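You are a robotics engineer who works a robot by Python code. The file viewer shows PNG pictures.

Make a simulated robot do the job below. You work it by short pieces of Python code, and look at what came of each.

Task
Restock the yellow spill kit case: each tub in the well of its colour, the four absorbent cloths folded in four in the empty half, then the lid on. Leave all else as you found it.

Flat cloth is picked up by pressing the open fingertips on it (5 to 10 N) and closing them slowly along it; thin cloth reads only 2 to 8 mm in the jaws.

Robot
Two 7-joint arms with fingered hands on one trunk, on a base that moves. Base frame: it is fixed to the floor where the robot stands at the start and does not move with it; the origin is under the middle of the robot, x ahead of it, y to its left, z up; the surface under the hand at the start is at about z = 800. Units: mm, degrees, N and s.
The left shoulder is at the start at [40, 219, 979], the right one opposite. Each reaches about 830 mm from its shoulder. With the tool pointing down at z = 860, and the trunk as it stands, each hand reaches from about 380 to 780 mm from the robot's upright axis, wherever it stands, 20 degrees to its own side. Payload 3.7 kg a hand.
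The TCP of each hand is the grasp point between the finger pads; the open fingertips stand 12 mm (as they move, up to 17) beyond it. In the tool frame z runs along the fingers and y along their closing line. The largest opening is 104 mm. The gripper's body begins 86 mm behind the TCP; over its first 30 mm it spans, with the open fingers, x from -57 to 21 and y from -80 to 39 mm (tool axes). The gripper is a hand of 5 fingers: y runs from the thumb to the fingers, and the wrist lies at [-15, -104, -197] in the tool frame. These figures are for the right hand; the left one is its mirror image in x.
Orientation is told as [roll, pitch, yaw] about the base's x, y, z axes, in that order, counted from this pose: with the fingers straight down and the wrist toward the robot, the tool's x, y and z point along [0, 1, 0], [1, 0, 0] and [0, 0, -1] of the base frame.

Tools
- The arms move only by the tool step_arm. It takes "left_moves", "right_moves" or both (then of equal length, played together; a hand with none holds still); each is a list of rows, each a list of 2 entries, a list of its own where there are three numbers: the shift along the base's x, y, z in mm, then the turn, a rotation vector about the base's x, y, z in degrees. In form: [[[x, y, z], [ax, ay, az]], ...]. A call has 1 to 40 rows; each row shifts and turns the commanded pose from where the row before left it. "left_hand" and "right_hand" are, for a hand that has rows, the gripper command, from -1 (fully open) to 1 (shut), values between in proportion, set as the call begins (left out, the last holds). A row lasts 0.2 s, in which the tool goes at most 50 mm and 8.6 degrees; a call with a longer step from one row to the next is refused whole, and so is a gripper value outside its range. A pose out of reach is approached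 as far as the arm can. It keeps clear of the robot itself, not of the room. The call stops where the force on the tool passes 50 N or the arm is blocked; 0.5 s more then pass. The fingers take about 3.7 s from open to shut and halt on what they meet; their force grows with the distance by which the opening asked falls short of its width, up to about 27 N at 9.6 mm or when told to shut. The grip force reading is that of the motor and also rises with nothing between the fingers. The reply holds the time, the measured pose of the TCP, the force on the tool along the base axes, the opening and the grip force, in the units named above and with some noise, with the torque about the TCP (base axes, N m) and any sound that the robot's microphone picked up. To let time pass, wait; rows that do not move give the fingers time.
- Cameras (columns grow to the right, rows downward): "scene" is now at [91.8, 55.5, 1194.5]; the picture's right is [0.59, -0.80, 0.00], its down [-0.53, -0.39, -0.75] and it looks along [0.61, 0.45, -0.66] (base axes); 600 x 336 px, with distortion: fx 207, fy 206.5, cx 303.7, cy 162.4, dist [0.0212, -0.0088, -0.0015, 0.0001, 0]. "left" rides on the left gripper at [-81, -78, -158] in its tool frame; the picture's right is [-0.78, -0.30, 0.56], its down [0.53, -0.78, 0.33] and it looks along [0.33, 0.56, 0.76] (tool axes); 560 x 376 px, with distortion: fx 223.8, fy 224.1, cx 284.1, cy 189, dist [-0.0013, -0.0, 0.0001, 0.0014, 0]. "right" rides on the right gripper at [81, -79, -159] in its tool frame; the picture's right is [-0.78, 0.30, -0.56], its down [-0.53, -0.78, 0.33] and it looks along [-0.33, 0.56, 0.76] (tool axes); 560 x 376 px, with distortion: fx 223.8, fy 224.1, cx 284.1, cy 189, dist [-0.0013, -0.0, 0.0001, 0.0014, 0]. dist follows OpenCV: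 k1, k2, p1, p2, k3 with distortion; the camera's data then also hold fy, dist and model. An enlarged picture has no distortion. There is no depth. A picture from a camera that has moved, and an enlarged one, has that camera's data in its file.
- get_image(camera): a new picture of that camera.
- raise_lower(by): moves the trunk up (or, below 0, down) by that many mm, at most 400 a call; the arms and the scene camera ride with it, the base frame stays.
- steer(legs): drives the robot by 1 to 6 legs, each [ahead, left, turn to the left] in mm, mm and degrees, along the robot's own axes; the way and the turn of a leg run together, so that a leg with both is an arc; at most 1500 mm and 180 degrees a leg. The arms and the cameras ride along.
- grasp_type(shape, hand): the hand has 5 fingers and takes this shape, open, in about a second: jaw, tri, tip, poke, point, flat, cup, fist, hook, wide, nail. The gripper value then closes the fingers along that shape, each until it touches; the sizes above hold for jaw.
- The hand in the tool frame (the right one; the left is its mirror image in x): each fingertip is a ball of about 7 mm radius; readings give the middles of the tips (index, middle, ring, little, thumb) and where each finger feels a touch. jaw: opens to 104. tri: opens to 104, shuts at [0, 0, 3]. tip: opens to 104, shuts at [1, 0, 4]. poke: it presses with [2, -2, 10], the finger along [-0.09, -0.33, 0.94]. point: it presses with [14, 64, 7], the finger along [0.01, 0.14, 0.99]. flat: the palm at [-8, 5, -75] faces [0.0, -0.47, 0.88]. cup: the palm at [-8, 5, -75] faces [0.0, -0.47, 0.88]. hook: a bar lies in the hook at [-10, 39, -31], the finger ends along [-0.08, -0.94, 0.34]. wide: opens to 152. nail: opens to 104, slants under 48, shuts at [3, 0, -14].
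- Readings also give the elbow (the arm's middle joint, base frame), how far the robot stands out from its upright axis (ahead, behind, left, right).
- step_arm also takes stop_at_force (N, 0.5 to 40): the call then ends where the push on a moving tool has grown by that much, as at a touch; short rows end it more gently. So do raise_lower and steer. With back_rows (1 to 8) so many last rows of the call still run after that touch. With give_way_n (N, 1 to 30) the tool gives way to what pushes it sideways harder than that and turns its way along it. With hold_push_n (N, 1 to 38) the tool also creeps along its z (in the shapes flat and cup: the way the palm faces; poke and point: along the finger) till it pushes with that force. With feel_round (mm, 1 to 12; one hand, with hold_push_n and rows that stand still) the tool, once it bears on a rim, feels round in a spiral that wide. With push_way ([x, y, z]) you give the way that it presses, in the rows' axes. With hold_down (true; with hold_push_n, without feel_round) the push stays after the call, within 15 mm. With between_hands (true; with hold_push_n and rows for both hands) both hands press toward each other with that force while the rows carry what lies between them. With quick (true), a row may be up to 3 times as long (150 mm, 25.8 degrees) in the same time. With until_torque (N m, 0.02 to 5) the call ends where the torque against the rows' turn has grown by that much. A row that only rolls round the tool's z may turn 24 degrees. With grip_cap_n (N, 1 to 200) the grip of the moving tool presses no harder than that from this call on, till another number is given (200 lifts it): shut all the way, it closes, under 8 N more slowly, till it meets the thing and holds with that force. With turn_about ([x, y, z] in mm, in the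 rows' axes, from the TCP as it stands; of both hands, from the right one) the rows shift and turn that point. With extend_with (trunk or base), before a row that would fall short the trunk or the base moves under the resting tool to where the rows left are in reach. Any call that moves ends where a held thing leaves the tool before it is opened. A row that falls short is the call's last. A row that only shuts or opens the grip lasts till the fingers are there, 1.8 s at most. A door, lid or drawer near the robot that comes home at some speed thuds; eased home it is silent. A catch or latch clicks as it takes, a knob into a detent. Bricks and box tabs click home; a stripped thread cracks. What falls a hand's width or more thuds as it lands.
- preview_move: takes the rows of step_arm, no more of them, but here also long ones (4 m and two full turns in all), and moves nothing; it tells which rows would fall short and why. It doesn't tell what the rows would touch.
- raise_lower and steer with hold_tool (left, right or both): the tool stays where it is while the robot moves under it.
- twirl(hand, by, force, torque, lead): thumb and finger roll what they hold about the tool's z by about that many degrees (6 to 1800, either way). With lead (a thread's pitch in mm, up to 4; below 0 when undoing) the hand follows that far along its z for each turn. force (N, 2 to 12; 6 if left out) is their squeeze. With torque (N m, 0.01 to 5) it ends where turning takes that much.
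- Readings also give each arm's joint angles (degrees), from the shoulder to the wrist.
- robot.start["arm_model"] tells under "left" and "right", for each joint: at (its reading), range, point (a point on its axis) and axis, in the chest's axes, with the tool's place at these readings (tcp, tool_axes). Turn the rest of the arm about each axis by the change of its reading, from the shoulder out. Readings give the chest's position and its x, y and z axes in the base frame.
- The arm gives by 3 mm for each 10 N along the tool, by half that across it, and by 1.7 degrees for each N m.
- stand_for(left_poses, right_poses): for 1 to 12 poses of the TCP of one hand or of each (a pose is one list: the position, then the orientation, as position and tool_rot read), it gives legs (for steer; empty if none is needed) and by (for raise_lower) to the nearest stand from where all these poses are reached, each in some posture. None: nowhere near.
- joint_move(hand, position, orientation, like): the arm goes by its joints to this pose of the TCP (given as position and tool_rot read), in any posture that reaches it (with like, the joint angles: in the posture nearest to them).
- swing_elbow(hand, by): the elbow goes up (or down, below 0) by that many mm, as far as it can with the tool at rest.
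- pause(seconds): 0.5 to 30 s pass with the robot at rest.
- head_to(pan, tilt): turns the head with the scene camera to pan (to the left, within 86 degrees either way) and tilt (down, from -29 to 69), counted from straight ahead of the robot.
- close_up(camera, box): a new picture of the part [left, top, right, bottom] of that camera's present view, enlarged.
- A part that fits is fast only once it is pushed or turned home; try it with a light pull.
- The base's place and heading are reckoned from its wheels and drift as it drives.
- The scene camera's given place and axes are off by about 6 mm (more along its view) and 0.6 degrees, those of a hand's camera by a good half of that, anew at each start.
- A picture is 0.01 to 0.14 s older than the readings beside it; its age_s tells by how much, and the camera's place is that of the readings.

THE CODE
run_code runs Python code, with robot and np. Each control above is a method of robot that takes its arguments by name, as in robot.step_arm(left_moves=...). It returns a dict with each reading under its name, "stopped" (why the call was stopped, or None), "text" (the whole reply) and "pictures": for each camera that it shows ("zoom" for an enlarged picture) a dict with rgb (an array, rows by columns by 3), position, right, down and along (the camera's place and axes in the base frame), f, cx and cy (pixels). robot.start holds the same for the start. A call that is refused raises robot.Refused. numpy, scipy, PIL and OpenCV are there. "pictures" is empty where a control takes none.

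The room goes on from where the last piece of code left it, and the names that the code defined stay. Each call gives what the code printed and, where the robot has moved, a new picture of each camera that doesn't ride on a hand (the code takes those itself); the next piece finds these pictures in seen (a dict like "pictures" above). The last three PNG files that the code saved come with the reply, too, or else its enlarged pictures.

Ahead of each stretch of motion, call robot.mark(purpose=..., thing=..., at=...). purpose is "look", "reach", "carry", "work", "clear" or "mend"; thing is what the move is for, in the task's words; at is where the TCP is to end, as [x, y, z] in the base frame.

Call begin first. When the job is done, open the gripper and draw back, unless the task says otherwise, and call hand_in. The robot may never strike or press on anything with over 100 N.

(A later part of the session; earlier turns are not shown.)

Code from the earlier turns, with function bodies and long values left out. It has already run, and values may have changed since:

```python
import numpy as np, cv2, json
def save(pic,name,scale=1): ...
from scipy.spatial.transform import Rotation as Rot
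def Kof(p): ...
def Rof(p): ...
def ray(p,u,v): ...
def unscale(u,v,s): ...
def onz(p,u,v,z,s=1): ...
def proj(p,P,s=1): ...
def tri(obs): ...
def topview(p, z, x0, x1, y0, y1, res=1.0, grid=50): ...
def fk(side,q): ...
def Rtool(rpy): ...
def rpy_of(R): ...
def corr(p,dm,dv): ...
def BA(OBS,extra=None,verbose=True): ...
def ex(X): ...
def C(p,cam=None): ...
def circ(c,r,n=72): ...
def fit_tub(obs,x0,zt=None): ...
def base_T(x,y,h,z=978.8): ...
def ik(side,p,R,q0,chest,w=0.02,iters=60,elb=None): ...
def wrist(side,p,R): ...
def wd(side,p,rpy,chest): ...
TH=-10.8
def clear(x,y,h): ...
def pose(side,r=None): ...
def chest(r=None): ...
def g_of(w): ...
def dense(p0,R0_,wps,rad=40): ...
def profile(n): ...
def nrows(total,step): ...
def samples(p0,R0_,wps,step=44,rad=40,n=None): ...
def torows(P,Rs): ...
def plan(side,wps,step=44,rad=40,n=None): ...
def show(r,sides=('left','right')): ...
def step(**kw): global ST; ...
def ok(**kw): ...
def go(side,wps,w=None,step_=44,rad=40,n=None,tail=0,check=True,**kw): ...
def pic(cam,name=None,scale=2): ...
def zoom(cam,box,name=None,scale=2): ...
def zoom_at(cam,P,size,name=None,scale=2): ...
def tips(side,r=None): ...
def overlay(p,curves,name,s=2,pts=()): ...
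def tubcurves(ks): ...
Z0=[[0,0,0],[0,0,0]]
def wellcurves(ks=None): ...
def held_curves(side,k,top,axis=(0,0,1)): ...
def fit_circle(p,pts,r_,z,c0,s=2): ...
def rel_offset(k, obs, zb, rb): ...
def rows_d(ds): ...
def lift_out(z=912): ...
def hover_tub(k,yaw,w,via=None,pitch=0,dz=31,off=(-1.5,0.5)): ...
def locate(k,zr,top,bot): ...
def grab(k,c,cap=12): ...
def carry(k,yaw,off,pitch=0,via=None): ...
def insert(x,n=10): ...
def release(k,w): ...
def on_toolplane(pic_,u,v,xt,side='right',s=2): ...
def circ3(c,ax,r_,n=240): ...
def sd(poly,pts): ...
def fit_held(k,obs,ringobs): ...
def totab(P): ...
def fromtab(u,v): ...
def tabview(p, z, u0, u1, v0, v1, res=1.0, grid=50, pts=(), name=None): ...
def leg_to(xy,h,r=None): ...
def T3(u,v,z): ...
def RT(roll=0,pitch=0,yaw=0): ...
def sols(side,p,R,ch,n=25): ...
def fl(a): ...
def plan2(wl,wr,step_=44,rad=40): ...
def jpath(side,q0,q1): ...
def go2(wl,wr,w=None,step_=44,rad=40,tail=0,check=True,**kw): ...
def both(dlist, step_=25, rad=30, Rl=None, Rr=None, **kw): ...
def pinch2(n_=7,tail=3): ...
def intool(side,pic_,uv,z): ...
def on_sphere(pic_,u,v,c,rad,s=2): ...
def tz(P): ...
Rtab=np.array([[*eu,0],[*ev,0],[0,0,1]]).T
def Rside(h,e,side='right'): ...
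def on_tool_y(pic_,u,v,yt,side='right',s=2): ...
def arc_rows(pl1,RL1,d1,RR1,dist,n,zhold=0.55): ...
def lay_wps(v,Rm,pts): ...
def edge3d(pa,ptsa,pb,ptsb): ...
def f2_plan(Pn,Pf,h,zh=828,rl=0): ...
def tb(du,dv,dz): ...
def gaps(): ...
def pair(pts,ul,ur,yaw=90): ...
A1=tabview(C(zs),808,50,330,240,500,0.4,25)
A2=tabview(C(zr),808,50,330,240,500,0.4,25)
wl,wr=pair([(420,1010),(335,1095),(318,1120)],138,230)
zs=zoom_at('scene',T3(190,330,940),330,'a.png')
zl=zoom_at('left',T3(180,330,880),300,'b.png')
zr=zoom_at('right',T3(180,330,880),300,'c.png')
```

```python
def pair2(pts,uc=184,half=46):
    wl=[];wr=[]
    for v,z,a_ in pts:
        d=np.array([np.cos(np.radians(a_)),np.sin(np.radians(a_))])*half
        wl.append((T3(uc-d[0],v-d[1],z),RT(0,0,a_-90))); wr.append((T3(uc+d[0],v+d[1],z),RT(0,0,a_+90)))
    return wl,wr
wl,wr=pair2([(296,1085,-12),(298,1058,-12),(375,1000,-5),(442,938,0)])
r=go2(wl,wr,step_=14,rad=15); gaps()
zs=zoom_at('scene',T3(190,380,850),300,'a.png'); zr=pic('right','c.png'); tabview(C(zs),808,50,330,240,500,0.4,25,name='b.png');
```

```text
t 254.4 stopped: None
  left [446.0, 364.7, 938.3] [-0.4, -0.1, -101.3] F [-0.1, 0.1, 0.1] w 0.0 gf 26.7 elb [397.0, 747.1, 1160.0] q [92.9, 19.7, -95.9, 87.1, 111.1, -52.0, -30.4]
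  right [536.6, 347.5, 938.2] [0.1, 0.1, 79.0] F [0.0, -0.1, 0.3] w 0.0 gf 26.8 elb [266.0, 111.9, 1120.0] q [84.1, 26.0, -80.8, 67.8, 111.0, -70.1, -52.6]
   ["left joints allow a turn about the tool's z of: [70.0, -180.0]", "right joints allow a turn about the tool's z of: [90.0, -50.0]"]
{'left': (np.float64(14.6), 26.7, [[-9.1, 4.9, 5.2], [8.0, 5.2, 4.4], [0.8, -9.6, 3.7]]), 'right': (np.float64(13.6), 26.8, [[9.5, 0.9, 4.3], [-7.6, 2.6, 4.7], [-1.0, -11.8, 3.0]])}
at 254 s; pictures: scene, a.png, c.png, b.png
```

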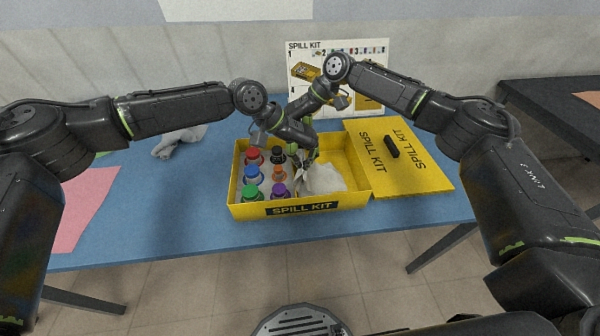

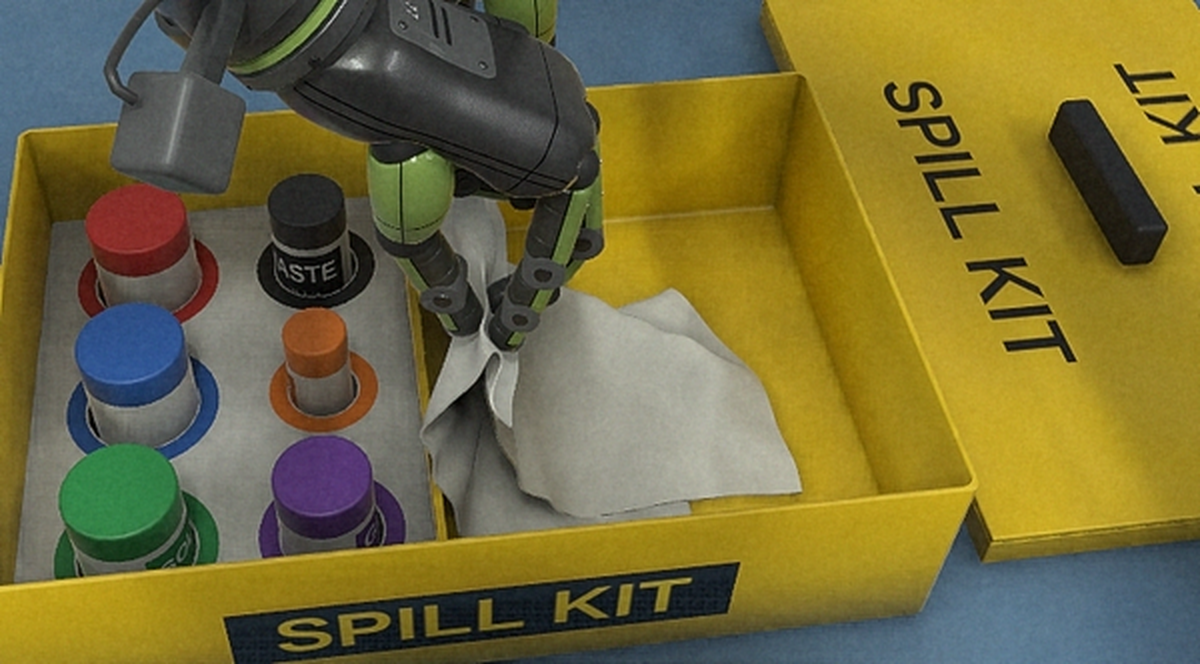

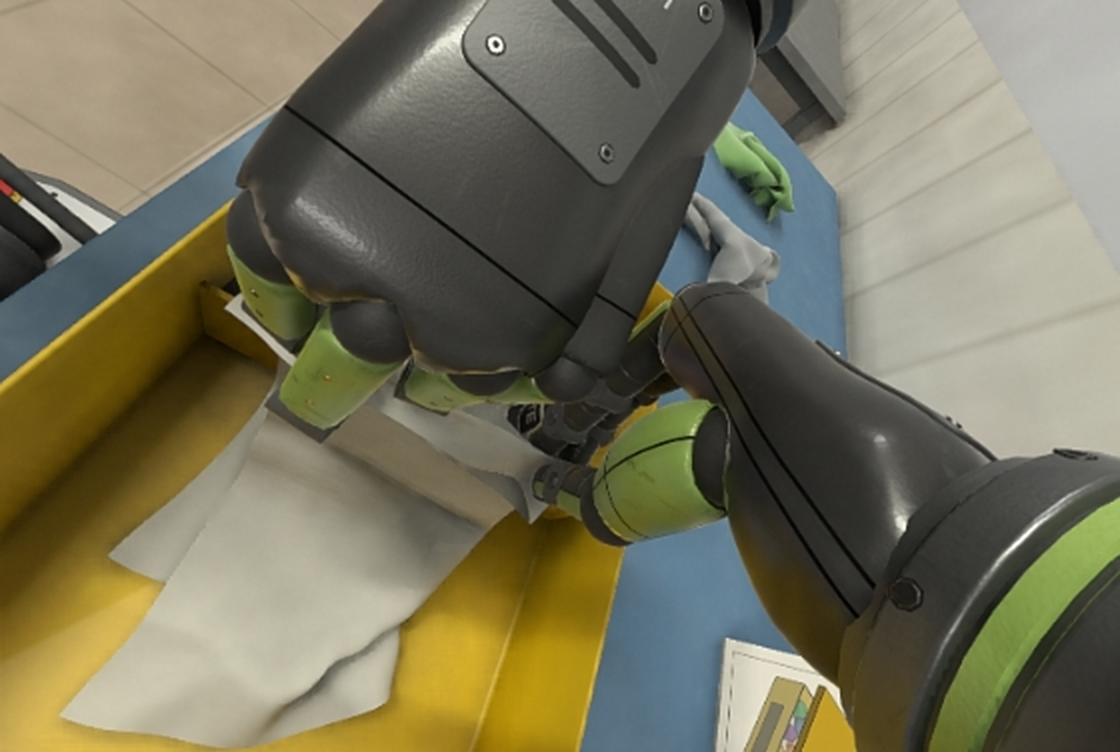

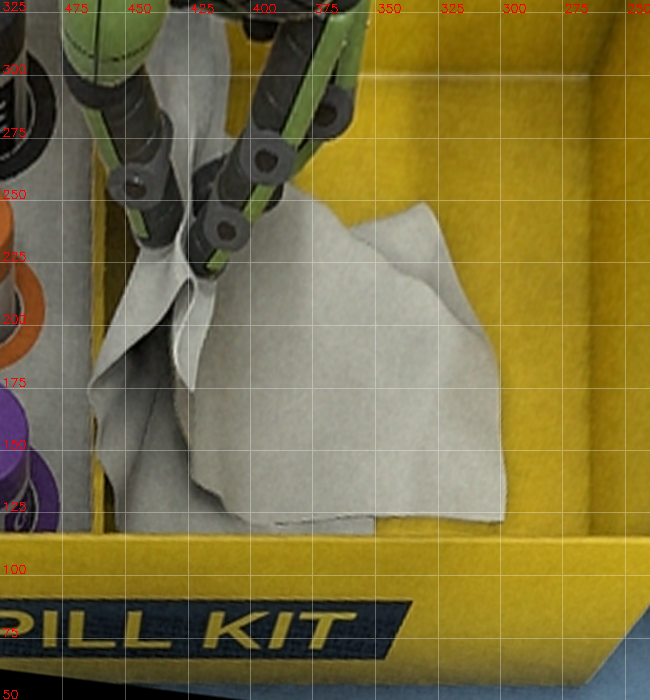

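```python
zoom('right',[35,240,128,302],'a.png'); zoom('left',[270,140,400,260],'b.png'); zoom('scene',[275,160,345,200],'c.png');
```

```text
at 254 s; pictures: a.png, b.png, c.png
```

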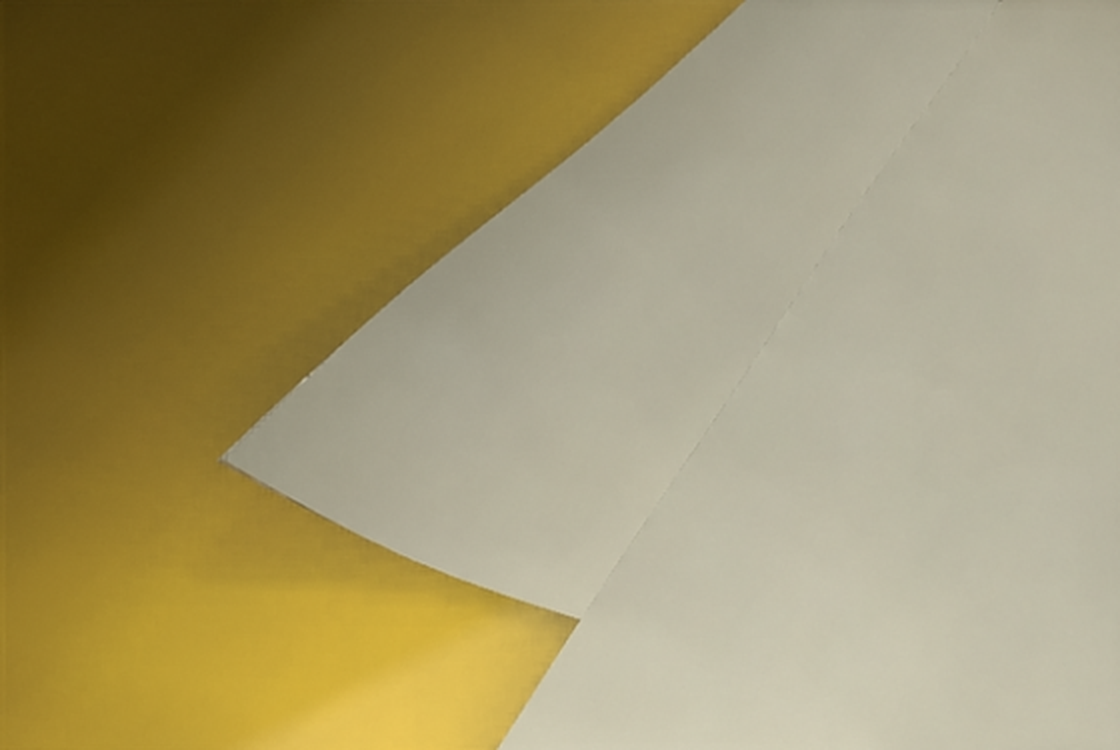

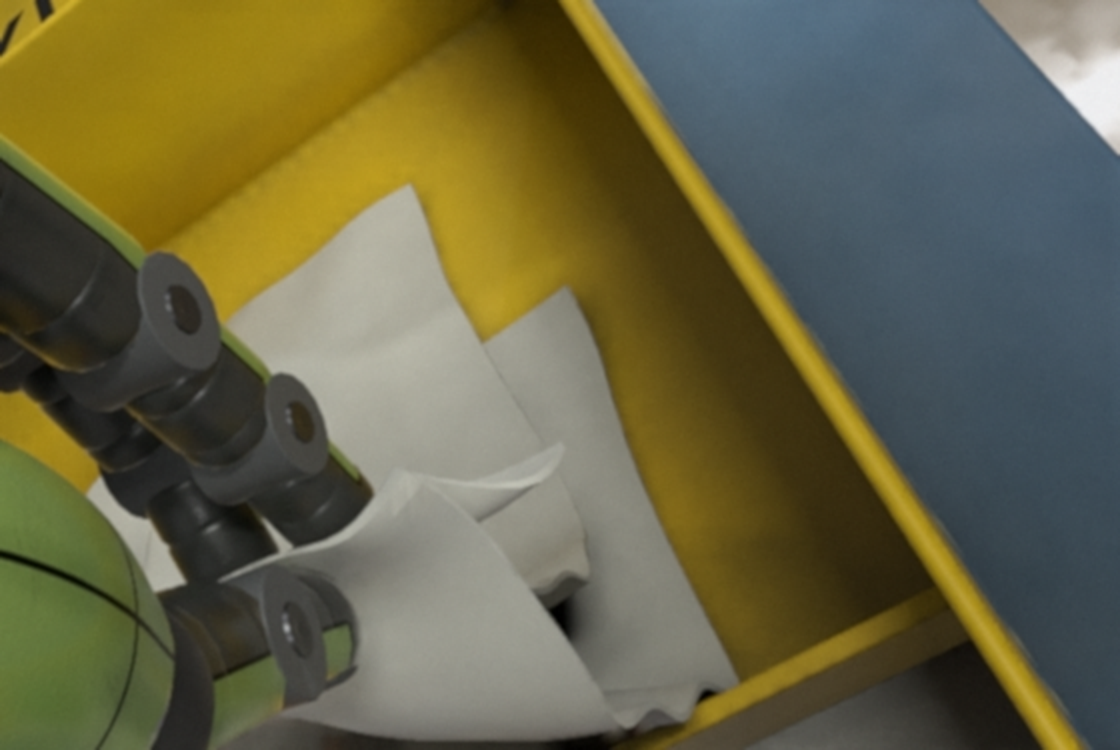

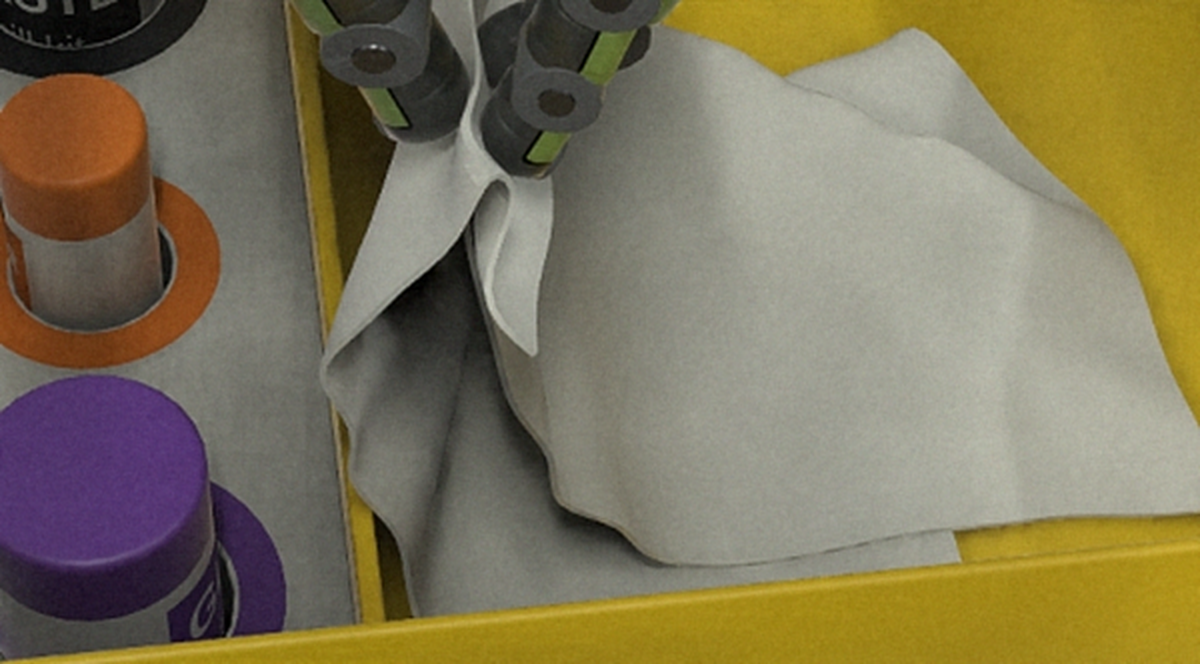

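```python
robot.mark(purpose="mend",thing="white absorbent cloth: second fold on the table",at=fl(T3(165,720,1100)))
wl,wr=pair2([(395,1010,0),(355,1120,0),(352,1178,0)])
r=go2(wl,wr,step_=26,rad=30)
r=robot.steer(legs=[leg_to(fromtab(-330,880),TH)]); ST=r; show(r); print(r['robot x, y, heading'],totab(r['chest position'])); gaps()
r=robot.head_to(pan=0,tilt=46); ST=r
S=pic('scene','a.png'); print(tz(pose('left')[0]),tz(pose('right')[0]))
wl,wr=pair2([(722,1090,-8),(724,1056,-8),(850,975,-2),(985,880,0)],uc=160)
a=plan2(wl,wr,step_=16,rad=20); print(len(a['left_moves']),robot.preview_move(**a)['text'])
```

```text
t 257.9 stopped: None
  left [430.0, 276.6, 1177.5] [0.1, -0.2, -100.6] F [-0.3, 0.1, -0.1] w 0.0 gf 27.3 elb [360.9, 637.9, 1276.9] q [113.7, -1.1, -82.0, 56.9, 123.3, -75.1, -27.2]
  right [520.2, 259.4, 1178.3] [0.0, 0.0, 79.5] F [-0.3, -0.1, 0.2] w 0.0 gf 27.2 elb [256.0, 119.8, 1240.0] q [106.9, 24.9, -72.1, 47.1, 118.4, -100.1, -55.1]
   ["left joints allow a turn about the tool's z of: [30.0, -100.0]", "right joints allow a turn about the tool's z of: [100.0, -20.0]"]
t 261.1 stopped: None
  left [500.2, 650.9, 1177.7] [0.1, 0.0, -101.4] F [-0.6, 0.3, -0.6] w 0.0 gf 27.2 elb [436.0, 1011.1, 1278.1] q [113.8, -1.3, -82.0, 56.6, 123.3, -75.5, -27.2]
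  right [590.0, 632.1, 1178.4] [0.0, 0.1, 78.7] F [0.3, -0.1, -0.1] w 0.0 gf 27.2 elb [324.1, 495.1, 1239.0] q [106.9, 24.9, -72.1, 47.1, 118.4, -100.1, -55.2]
[78.6, 888.1, -11.3] [-320.5  885.1]
{'left': (np.float64(14.6), 27.2, [[-9.1, 4.9, 5.2], [8.0, 5.2, 4.4], [0.8, -9.6, 3.7]]), 'right': (np.float64(13.6), 27.2, [[9.5, 0.9, 4.3], [-7.6, 2.6, 4.7], [-1.0, -11.8, 3.0]])}
[ 137.3  732.4 1177.5] [ 229.3  731.1 1178.4]
30 every row is in reach
left fingertips at the last pose, as now bent (base frame): [[514.0, 900.0, 875.0], [530.0, 896.0, 876.0], [549.0, 903.0, 946.0], [561.0, 902.0, 951.0], [526.0, 912.0, 877.0]]
right fingertips at the last pose, as now bent (base frame): [[606.0, 889.0, 876.0], [623.0, 887.0, 875.0], [638.0, 878.0, 946.0], [649.0, 873.0, 951.0], [613.0, 874.0, 877.0]]
at 262 s; pictures: scene, a.png
```

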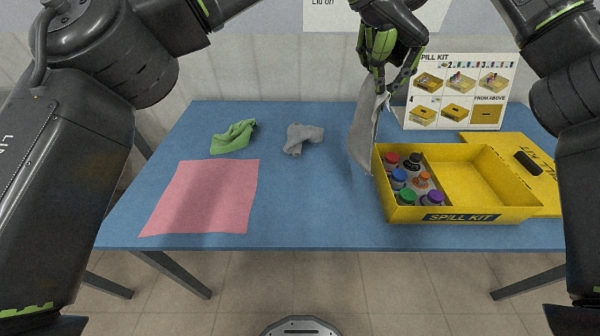

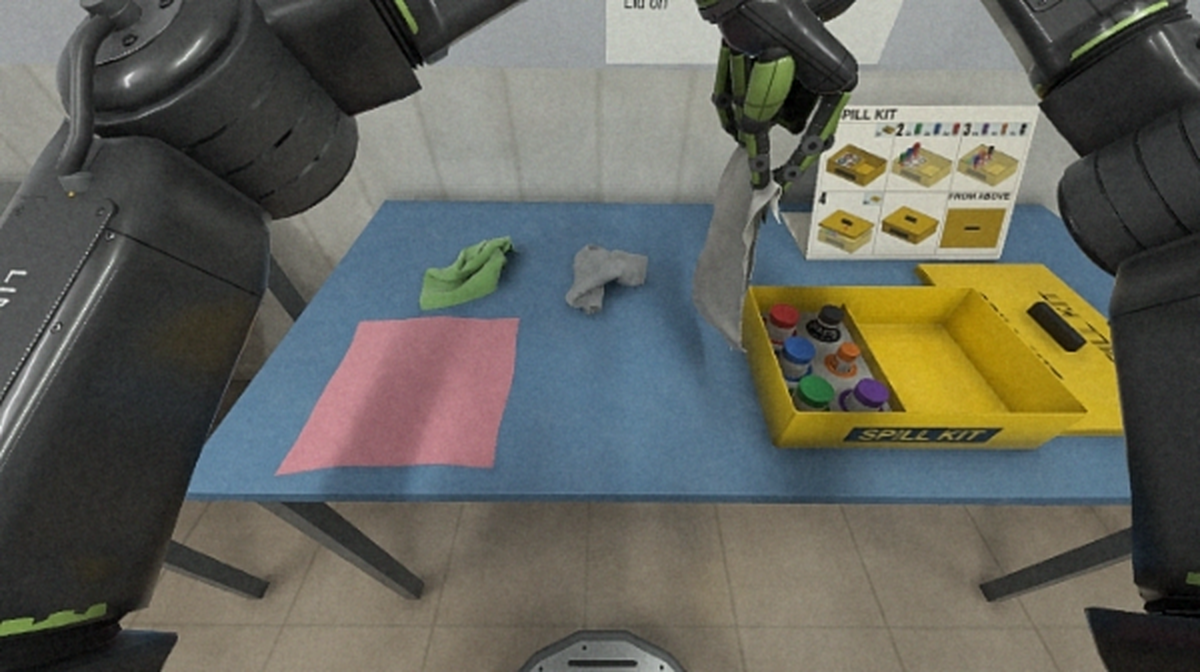

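```python
wl,wr=pair2([(708,1090,-8),(710,1056,-8),(850,970,-2),(990,878,0)],uc=160)
r=go2(wl,wr,step_=16,rad=20); gaps()
zs=zoom_at('scene',T3(160,860,820),330,'a.png'); zr=pic('right','c.png'); tabview(C(zs),803,30,300,700,1050,0.4,25,name='b.png');
```

```text
t 269.8 stopped: None
  left [525.6, 908.2, 878.8] [-0.1, 0.1, -100.9] F [-0.3, 0.0, -0.3] w 0.0 gf 27.2 elb [425.0, 1265.0, 1123.0] q [84.3, 47.5, -95.3, 102.3, 109.2, -52.4, -44.4]
  right [616.0, 890.0, 878.1] [0.0, 0.1, 79.3] F [0.2, -0.2, 0.4] w 0.0 gf 26.9 elb [377.2, 604.1, 1085.9] q [78.3, 3.4, -82.6, 57.3, 101.3, -60.7, -44.3]
   ["left joints allow a turn about the tool's z of: [70.0, -180.0]", "right joints allow a turn about the tool's z of: [90.0, -30.0]"]
{'left': (np.float64(14.6), 27.2, [[-9.1, 4.9, 5.2], [8.0, 5.2, 4.4], [0.8, -9.6, 3.7]]), 'right': (np.float64(14.2), 26.9, [[9.5, 0.9, 4.3], [-7.6, 2.6, 4.7], [-1.8, -12.4, 2.2]])}
at 270 s; pictures: scene, a.png, c.png, b.png
```

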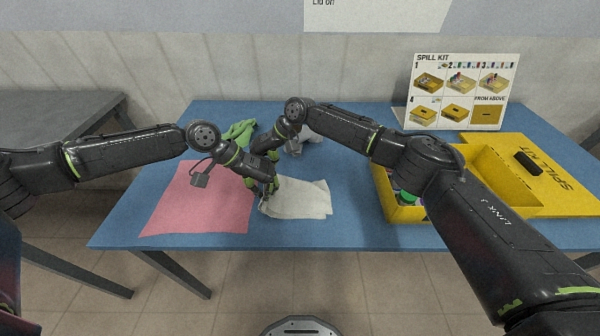

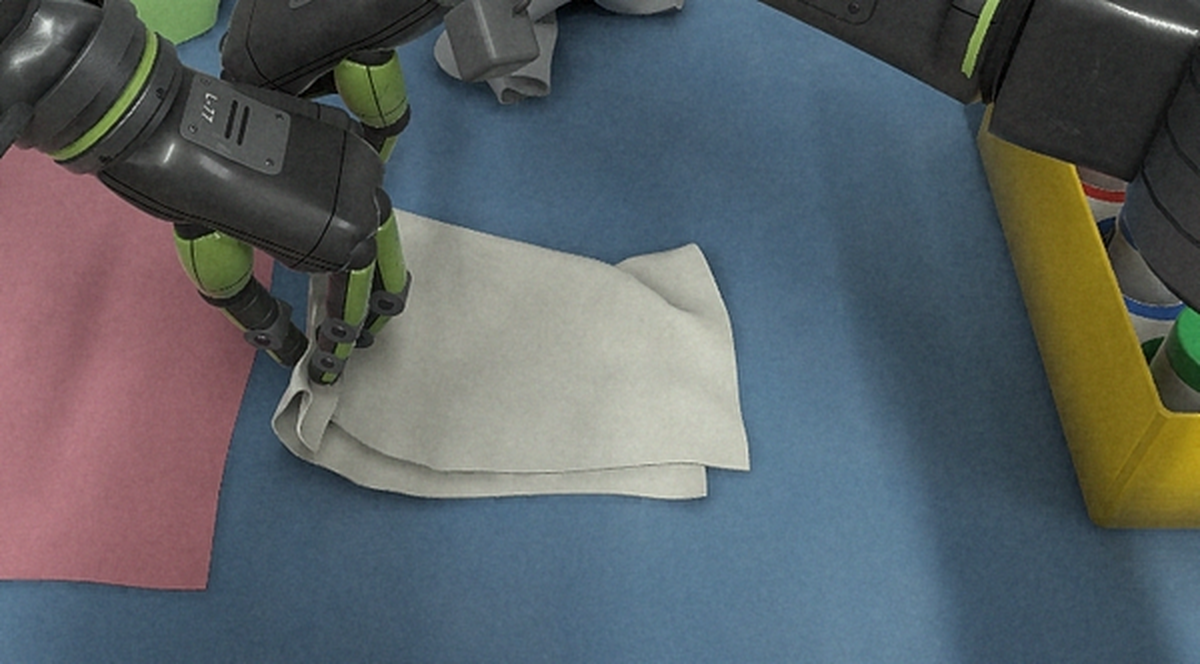

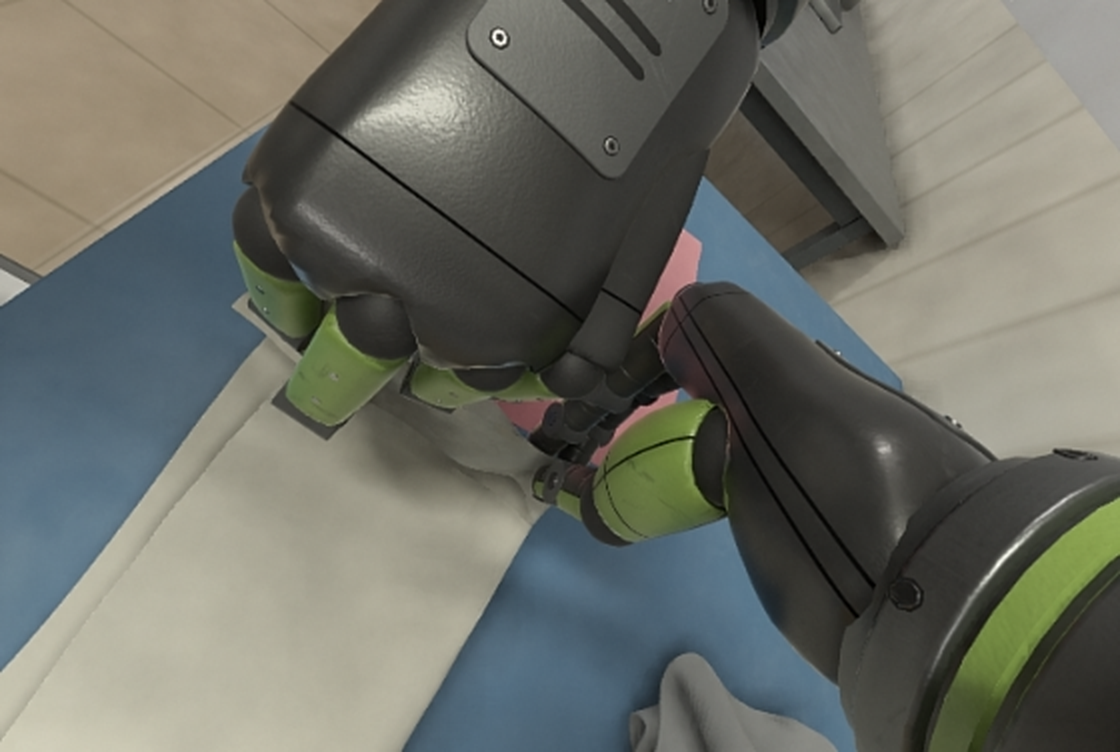

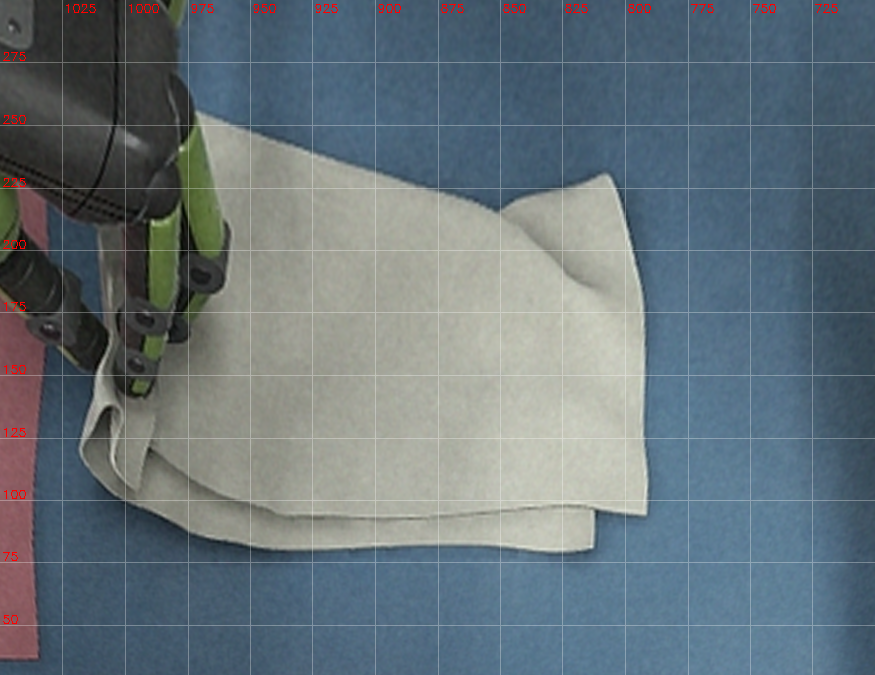

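```python
robot.mark(purpose="work",thing="white absorbent cloth: second fold",at=fl(T3(160,845,826)))
def pair3(pts,uc,half=46,a_=0):
    wl=[];wr=[]
    for v,z,t in pts:
        Rt=Rtab@Rot.from_euler('z',a_,degrees=True).as_matrix()@Rot.from_euler('x',t,degrees=True).as_matrix()@Rtab.T
        d=np.array([np.cos(np.radians(a_)),np.sin(np.radians(a_))])*half
        wl.append((T3(uc-d[0],v-d[1],z),Rt@RT(0,0,-90))); wr.append((T3(uc+d[0],v+d[1],z),Rt@RT(0,0,90)))
    return wl,wr
wl,wr=pair3([(962,905,-3),(915,906,-10),(872,882,-18),(848,850,-24)],160)
r=go2(wl,wr,step_=13,rad=25); gaps()
zs=zoom_at('scene',T3(160,860,820),260,'a.png'); zr=zoom_at('right',T3(160,830,815),220,'c.png'); zl=zoom_at('left',T3(120,860,815),220,'b.png')
```

```text
t 273.3 stopped: None
  left [498.7, 767.5, 850.0] [-0.1, -24.4, -100.6] F [-0.9, 0.7, 0.3] w 0.0 gf 27.2 elb [434.8, 1205.9, 1036.9] q [66.1, 34.8, -86.0, 94.2, 118.9, -34.1, -58.9]
  right [589.0, 751.2, 850.4] [0.1, 24.0, 79.2] F [0.0, 0.0, 0.0] w 0.0 gf 27.3 elb [368.2, 555.1, 1116.1] q [84.8, 12.4, -95.3, 65.1, 96.3, -71.8, -39.3]
   ["left joints allow a turn about the tool's z of: [80.0, -10.0]", "right joints allow a turn about the tool's z of: [100.0, -40.0]"]
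{'left': (np.float64(14.6), 27.2, [[-9.1, 4.9, 5.2], [8.0, 5.2, 4.4], [0.8, -9.6, 3.7]]), 'right': (np.float64(13.6), 27.3, [[9.5, 0.9, 4.3], [-8.1, 1.4, 4.7], [-1.8, -12.4, 2.2]])}
at 273 s; pictures: scene, a.png, c.png, b.png
```

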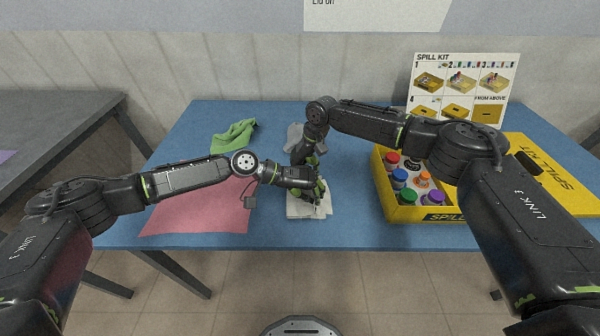

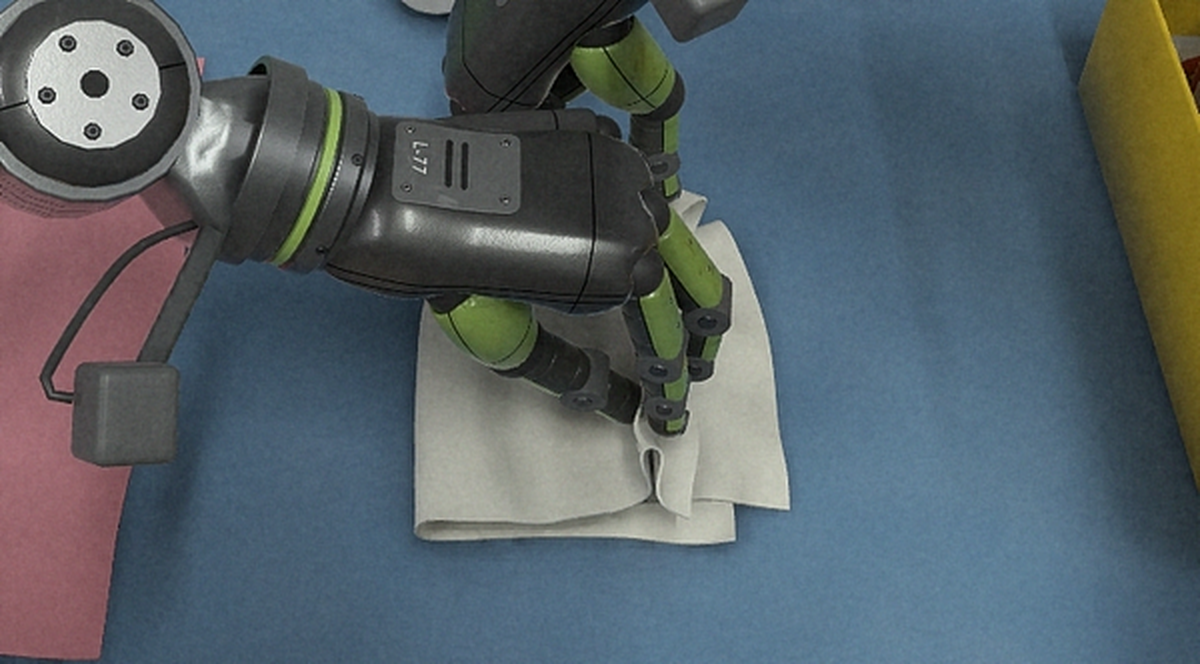

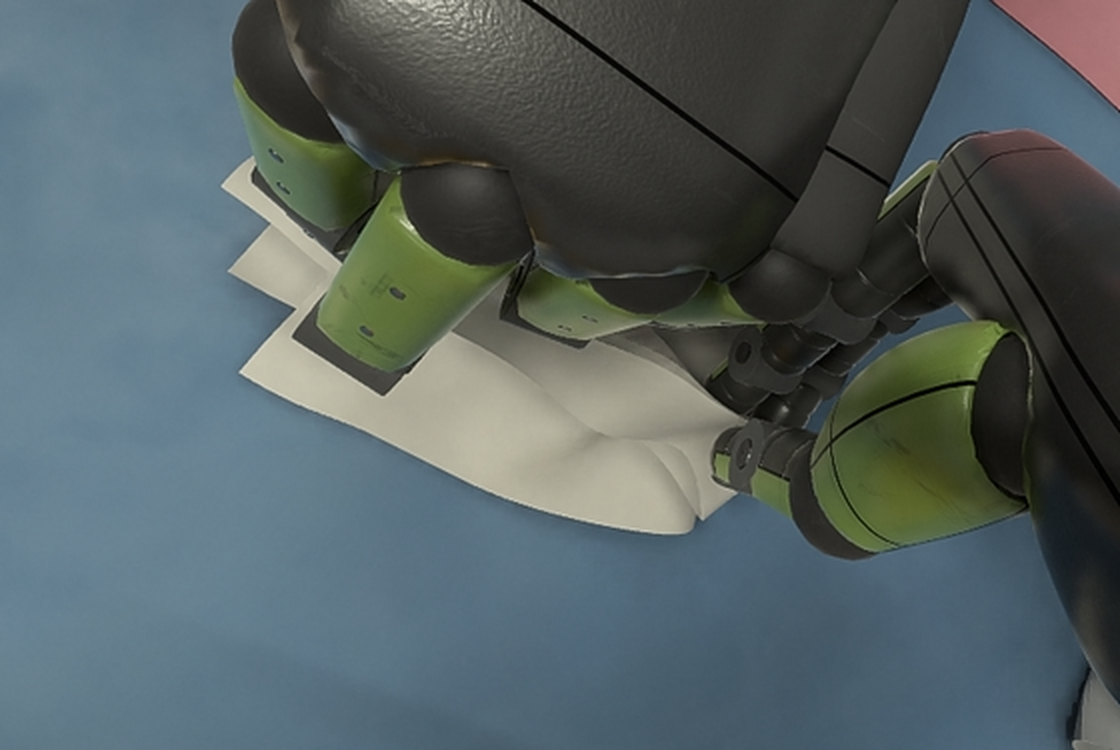

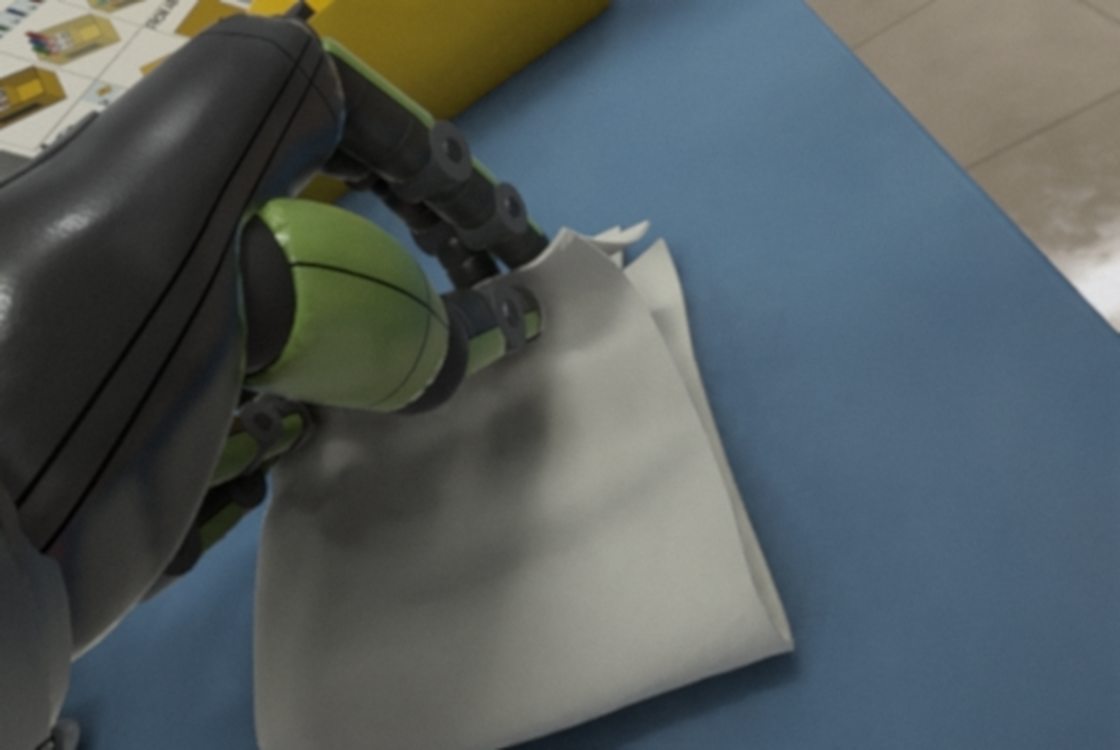

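```python
print('A,B,spine',[totab(onz(C(zs),u,v,z,2)).round() for u,v,z in [(735,542,800),(790,510,803),(415,530,806)]], tz(tri([(C(zs),692,517,2),(C(zl),647,222,2),(C(zr),221,187,2)])[0]))
wl,wr=pair3([(840,840,-24),(841,827,-24)],160)
r=go2(wl,wr,step_=8,rad=5)
robot.mark(purpose="clear",thing="white absorbent cloth",at=fl(T3(160,790,880)))
r=step(left_moves=[Z0],right_moves=[Z0],left_hand=g_of(18),right_hand=g_of(18))
print(tz(tips('left')[4]),tz(tips('right')[0]),tz(tips('right')[1]))
zs=zoom_at('scene',T3(160,860,820),260,'a.png'); zr=zoom_at('right',T3(160,830,815),220,'c.png'); zl=zoom_at('left',T3(120,860,815),220,'b.png')
```

```text
A,B,spine [array([ 81., 812.]), array([ 93., 791.]), array([ 83., 929.])] [ 74.4 831.1 829.4]
t 274.5 stopped: None
  left [497.9, 761.1, 826.7] [0.4, -23.9, -100.8] F [-1.0, 0.5, 0.7] w 0.0 gf 27.1 elb [433.0, 1197.0, 1024.1] q [63.5, 32.9, -86.2, 91.8, 117.6, -33.2, -60.8]
  right [587.7, 743.7, 826.8] [0.1, 24.0, 79.2] F [0.0, 0.1, 0.3] w 0.0 gf 26.9 elb [365.0, 552.8, 1102.9] q [82.4, 13.0, -95.6, 64.4, 94.9, -70.1, -40.6]
   ["left joints allow a turn about the tool's z of: [80.0, -10.0]", "right joints allow a turn about the tool's z of: [90.0, -40.0]"]
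t 275.7 stopped: None
  left [497.7, 761.0, 826.8] [0.4, -23.9, -100.8] F [-1.2, 0.5, 0.5] w 17.0 gf 0.0 elb [432.8, 1198.1, 1024.1] q [63.6, 32.9, -86.2, 91.8, 117.6, -33.2, -60.8]
  right [587.8, 743.6, 827.1] [0.1, 24.0, 79.2] F [-0.1, -0.1, 0.0] w 20.5 gf 0.0 elb [365.0, 552.8, 1102.9] q [82.4, 13.0, -95.6, 64.4, 94.9, -70.1, -40.6]
   ["left joints allow a turn about the tool's z of: [80.0, -10.0]", "right joints allow a turn about the tool's z of: [90.0, -40.0]"]
[113.8 854.8 817.1] [196.5 854.  816.5] [215.  853.9 817.3]
at 276 s; pictures: scene, a.png, c.png, b.png
```

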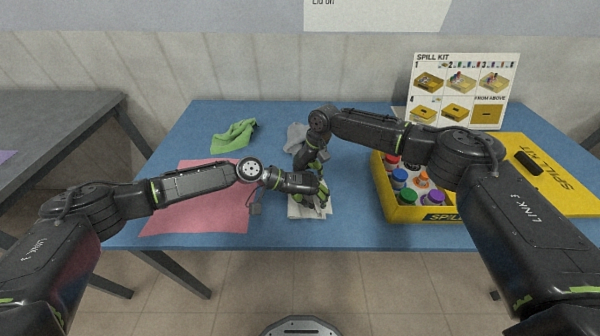

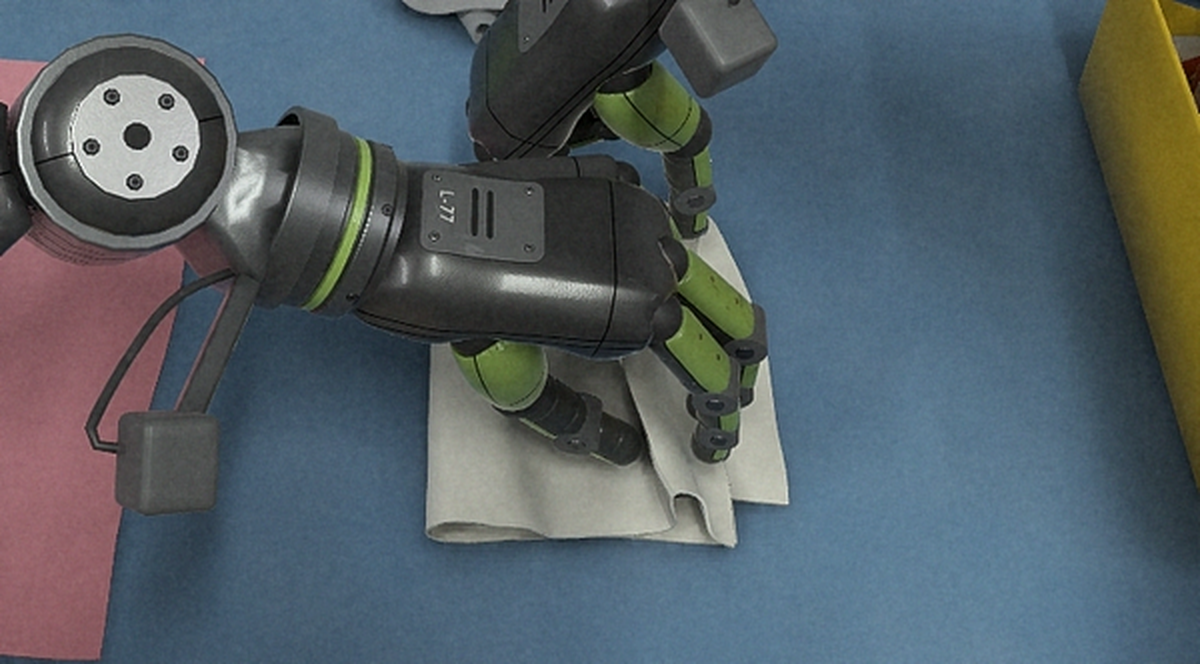

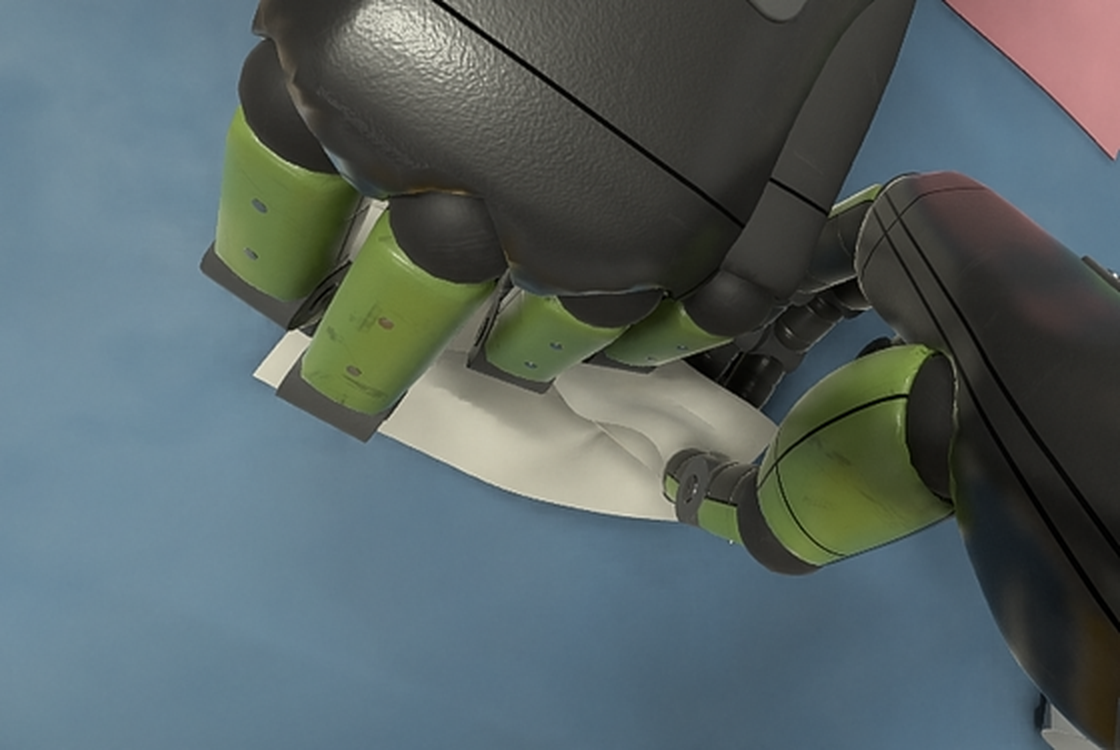

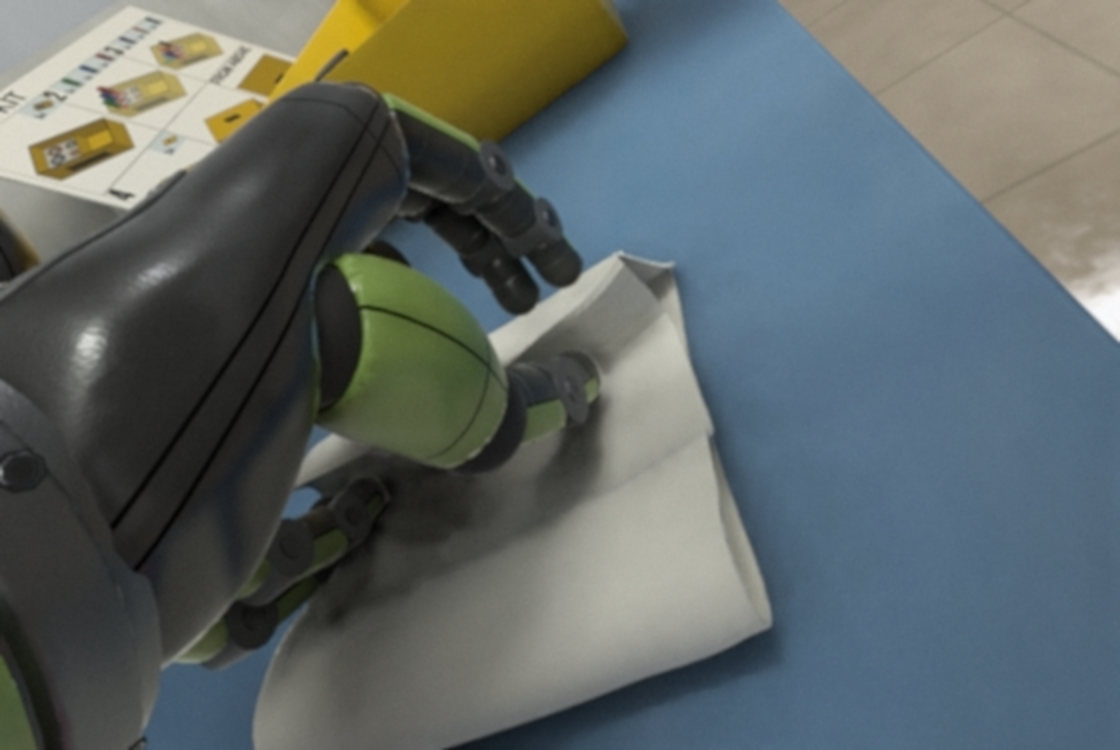

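```python
wl,wr=pair3([(815,828,-24),(785,828,-24),(780,870,-20)],160)
r=go2(wl,wr,step_=12,rad=8)
r=go2([(T3(100,880,905),RT(0,-10,-85)),(T3(110,1080,930),RT(0,0,-50))],[(T3(205,790,905),RT(0,10,90)),(T3(190,800,930),RT(0,0,90))],step_=40,w=42)
zs=zoom_at('scene',T3(160,860,810),260,'a.png'); tabview(C(zs),808,30,280,720,1000,0.3,25,name='b.png'); zr=zoom_at('right',T3(160,860,815),260,'c.png')
```

```text
t 278.8 stopped: None
  left [486.9, 700.8, 869.9] [-0.4, -20.1, -100.8] F [-0.6, 0.7, 0.4] w 17.3 gf 0.0 elb [463.0, 1142.0, 1074.0] q [76.0, 23.3, -94.4, 90.7, 113.2, -30.1, -43.8]
  right [577.1, 684.9, 869.4] [-0.4, 20.2, 79.1] F [0.1, 0.2, 0.3] w 19.7 gf 0.0 elb [336.8, 493.0, 1118.0] q [84.4, 24.9, -91.1, 73.2, 97.4, -72.6, -44.3]
   ["left joints allow a turn about the tool's z of: [70.0, -10.0]", "right joints allow a turn about the tool's z of: [90.0, -60.0]"]
t 281.8 stopped: None
  left [537.8, 997.5, 930.2] [0.0, 0.2, -61.1] F [-0.2, -0.1, -0.1] w 40.2 gf 0.0 elb [351.0, 1345.0, 1175.0] q [103.8, 66.8, -110.1, 119.9, 88.9, -44.1, 3.3]
  right [564.3, 706.8, 929.9] [0.1, 0.0, 79.1] F [0.2, -0.3, 0.4] w 42.4 gf 0.1 elb [305.0, 451.9, 1114.0] q [82.2, 34.3, -81.2, 80.9, 110.2, -67.5, -49.3]
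   ["left joints allow a turn about the tool's z of: [180.0, -150.0]", "right joints allow a turn about the tool's z of: [230.0, -110.0]"]
at 282 s; pictures: scene, a.png, b.png, c.png
```

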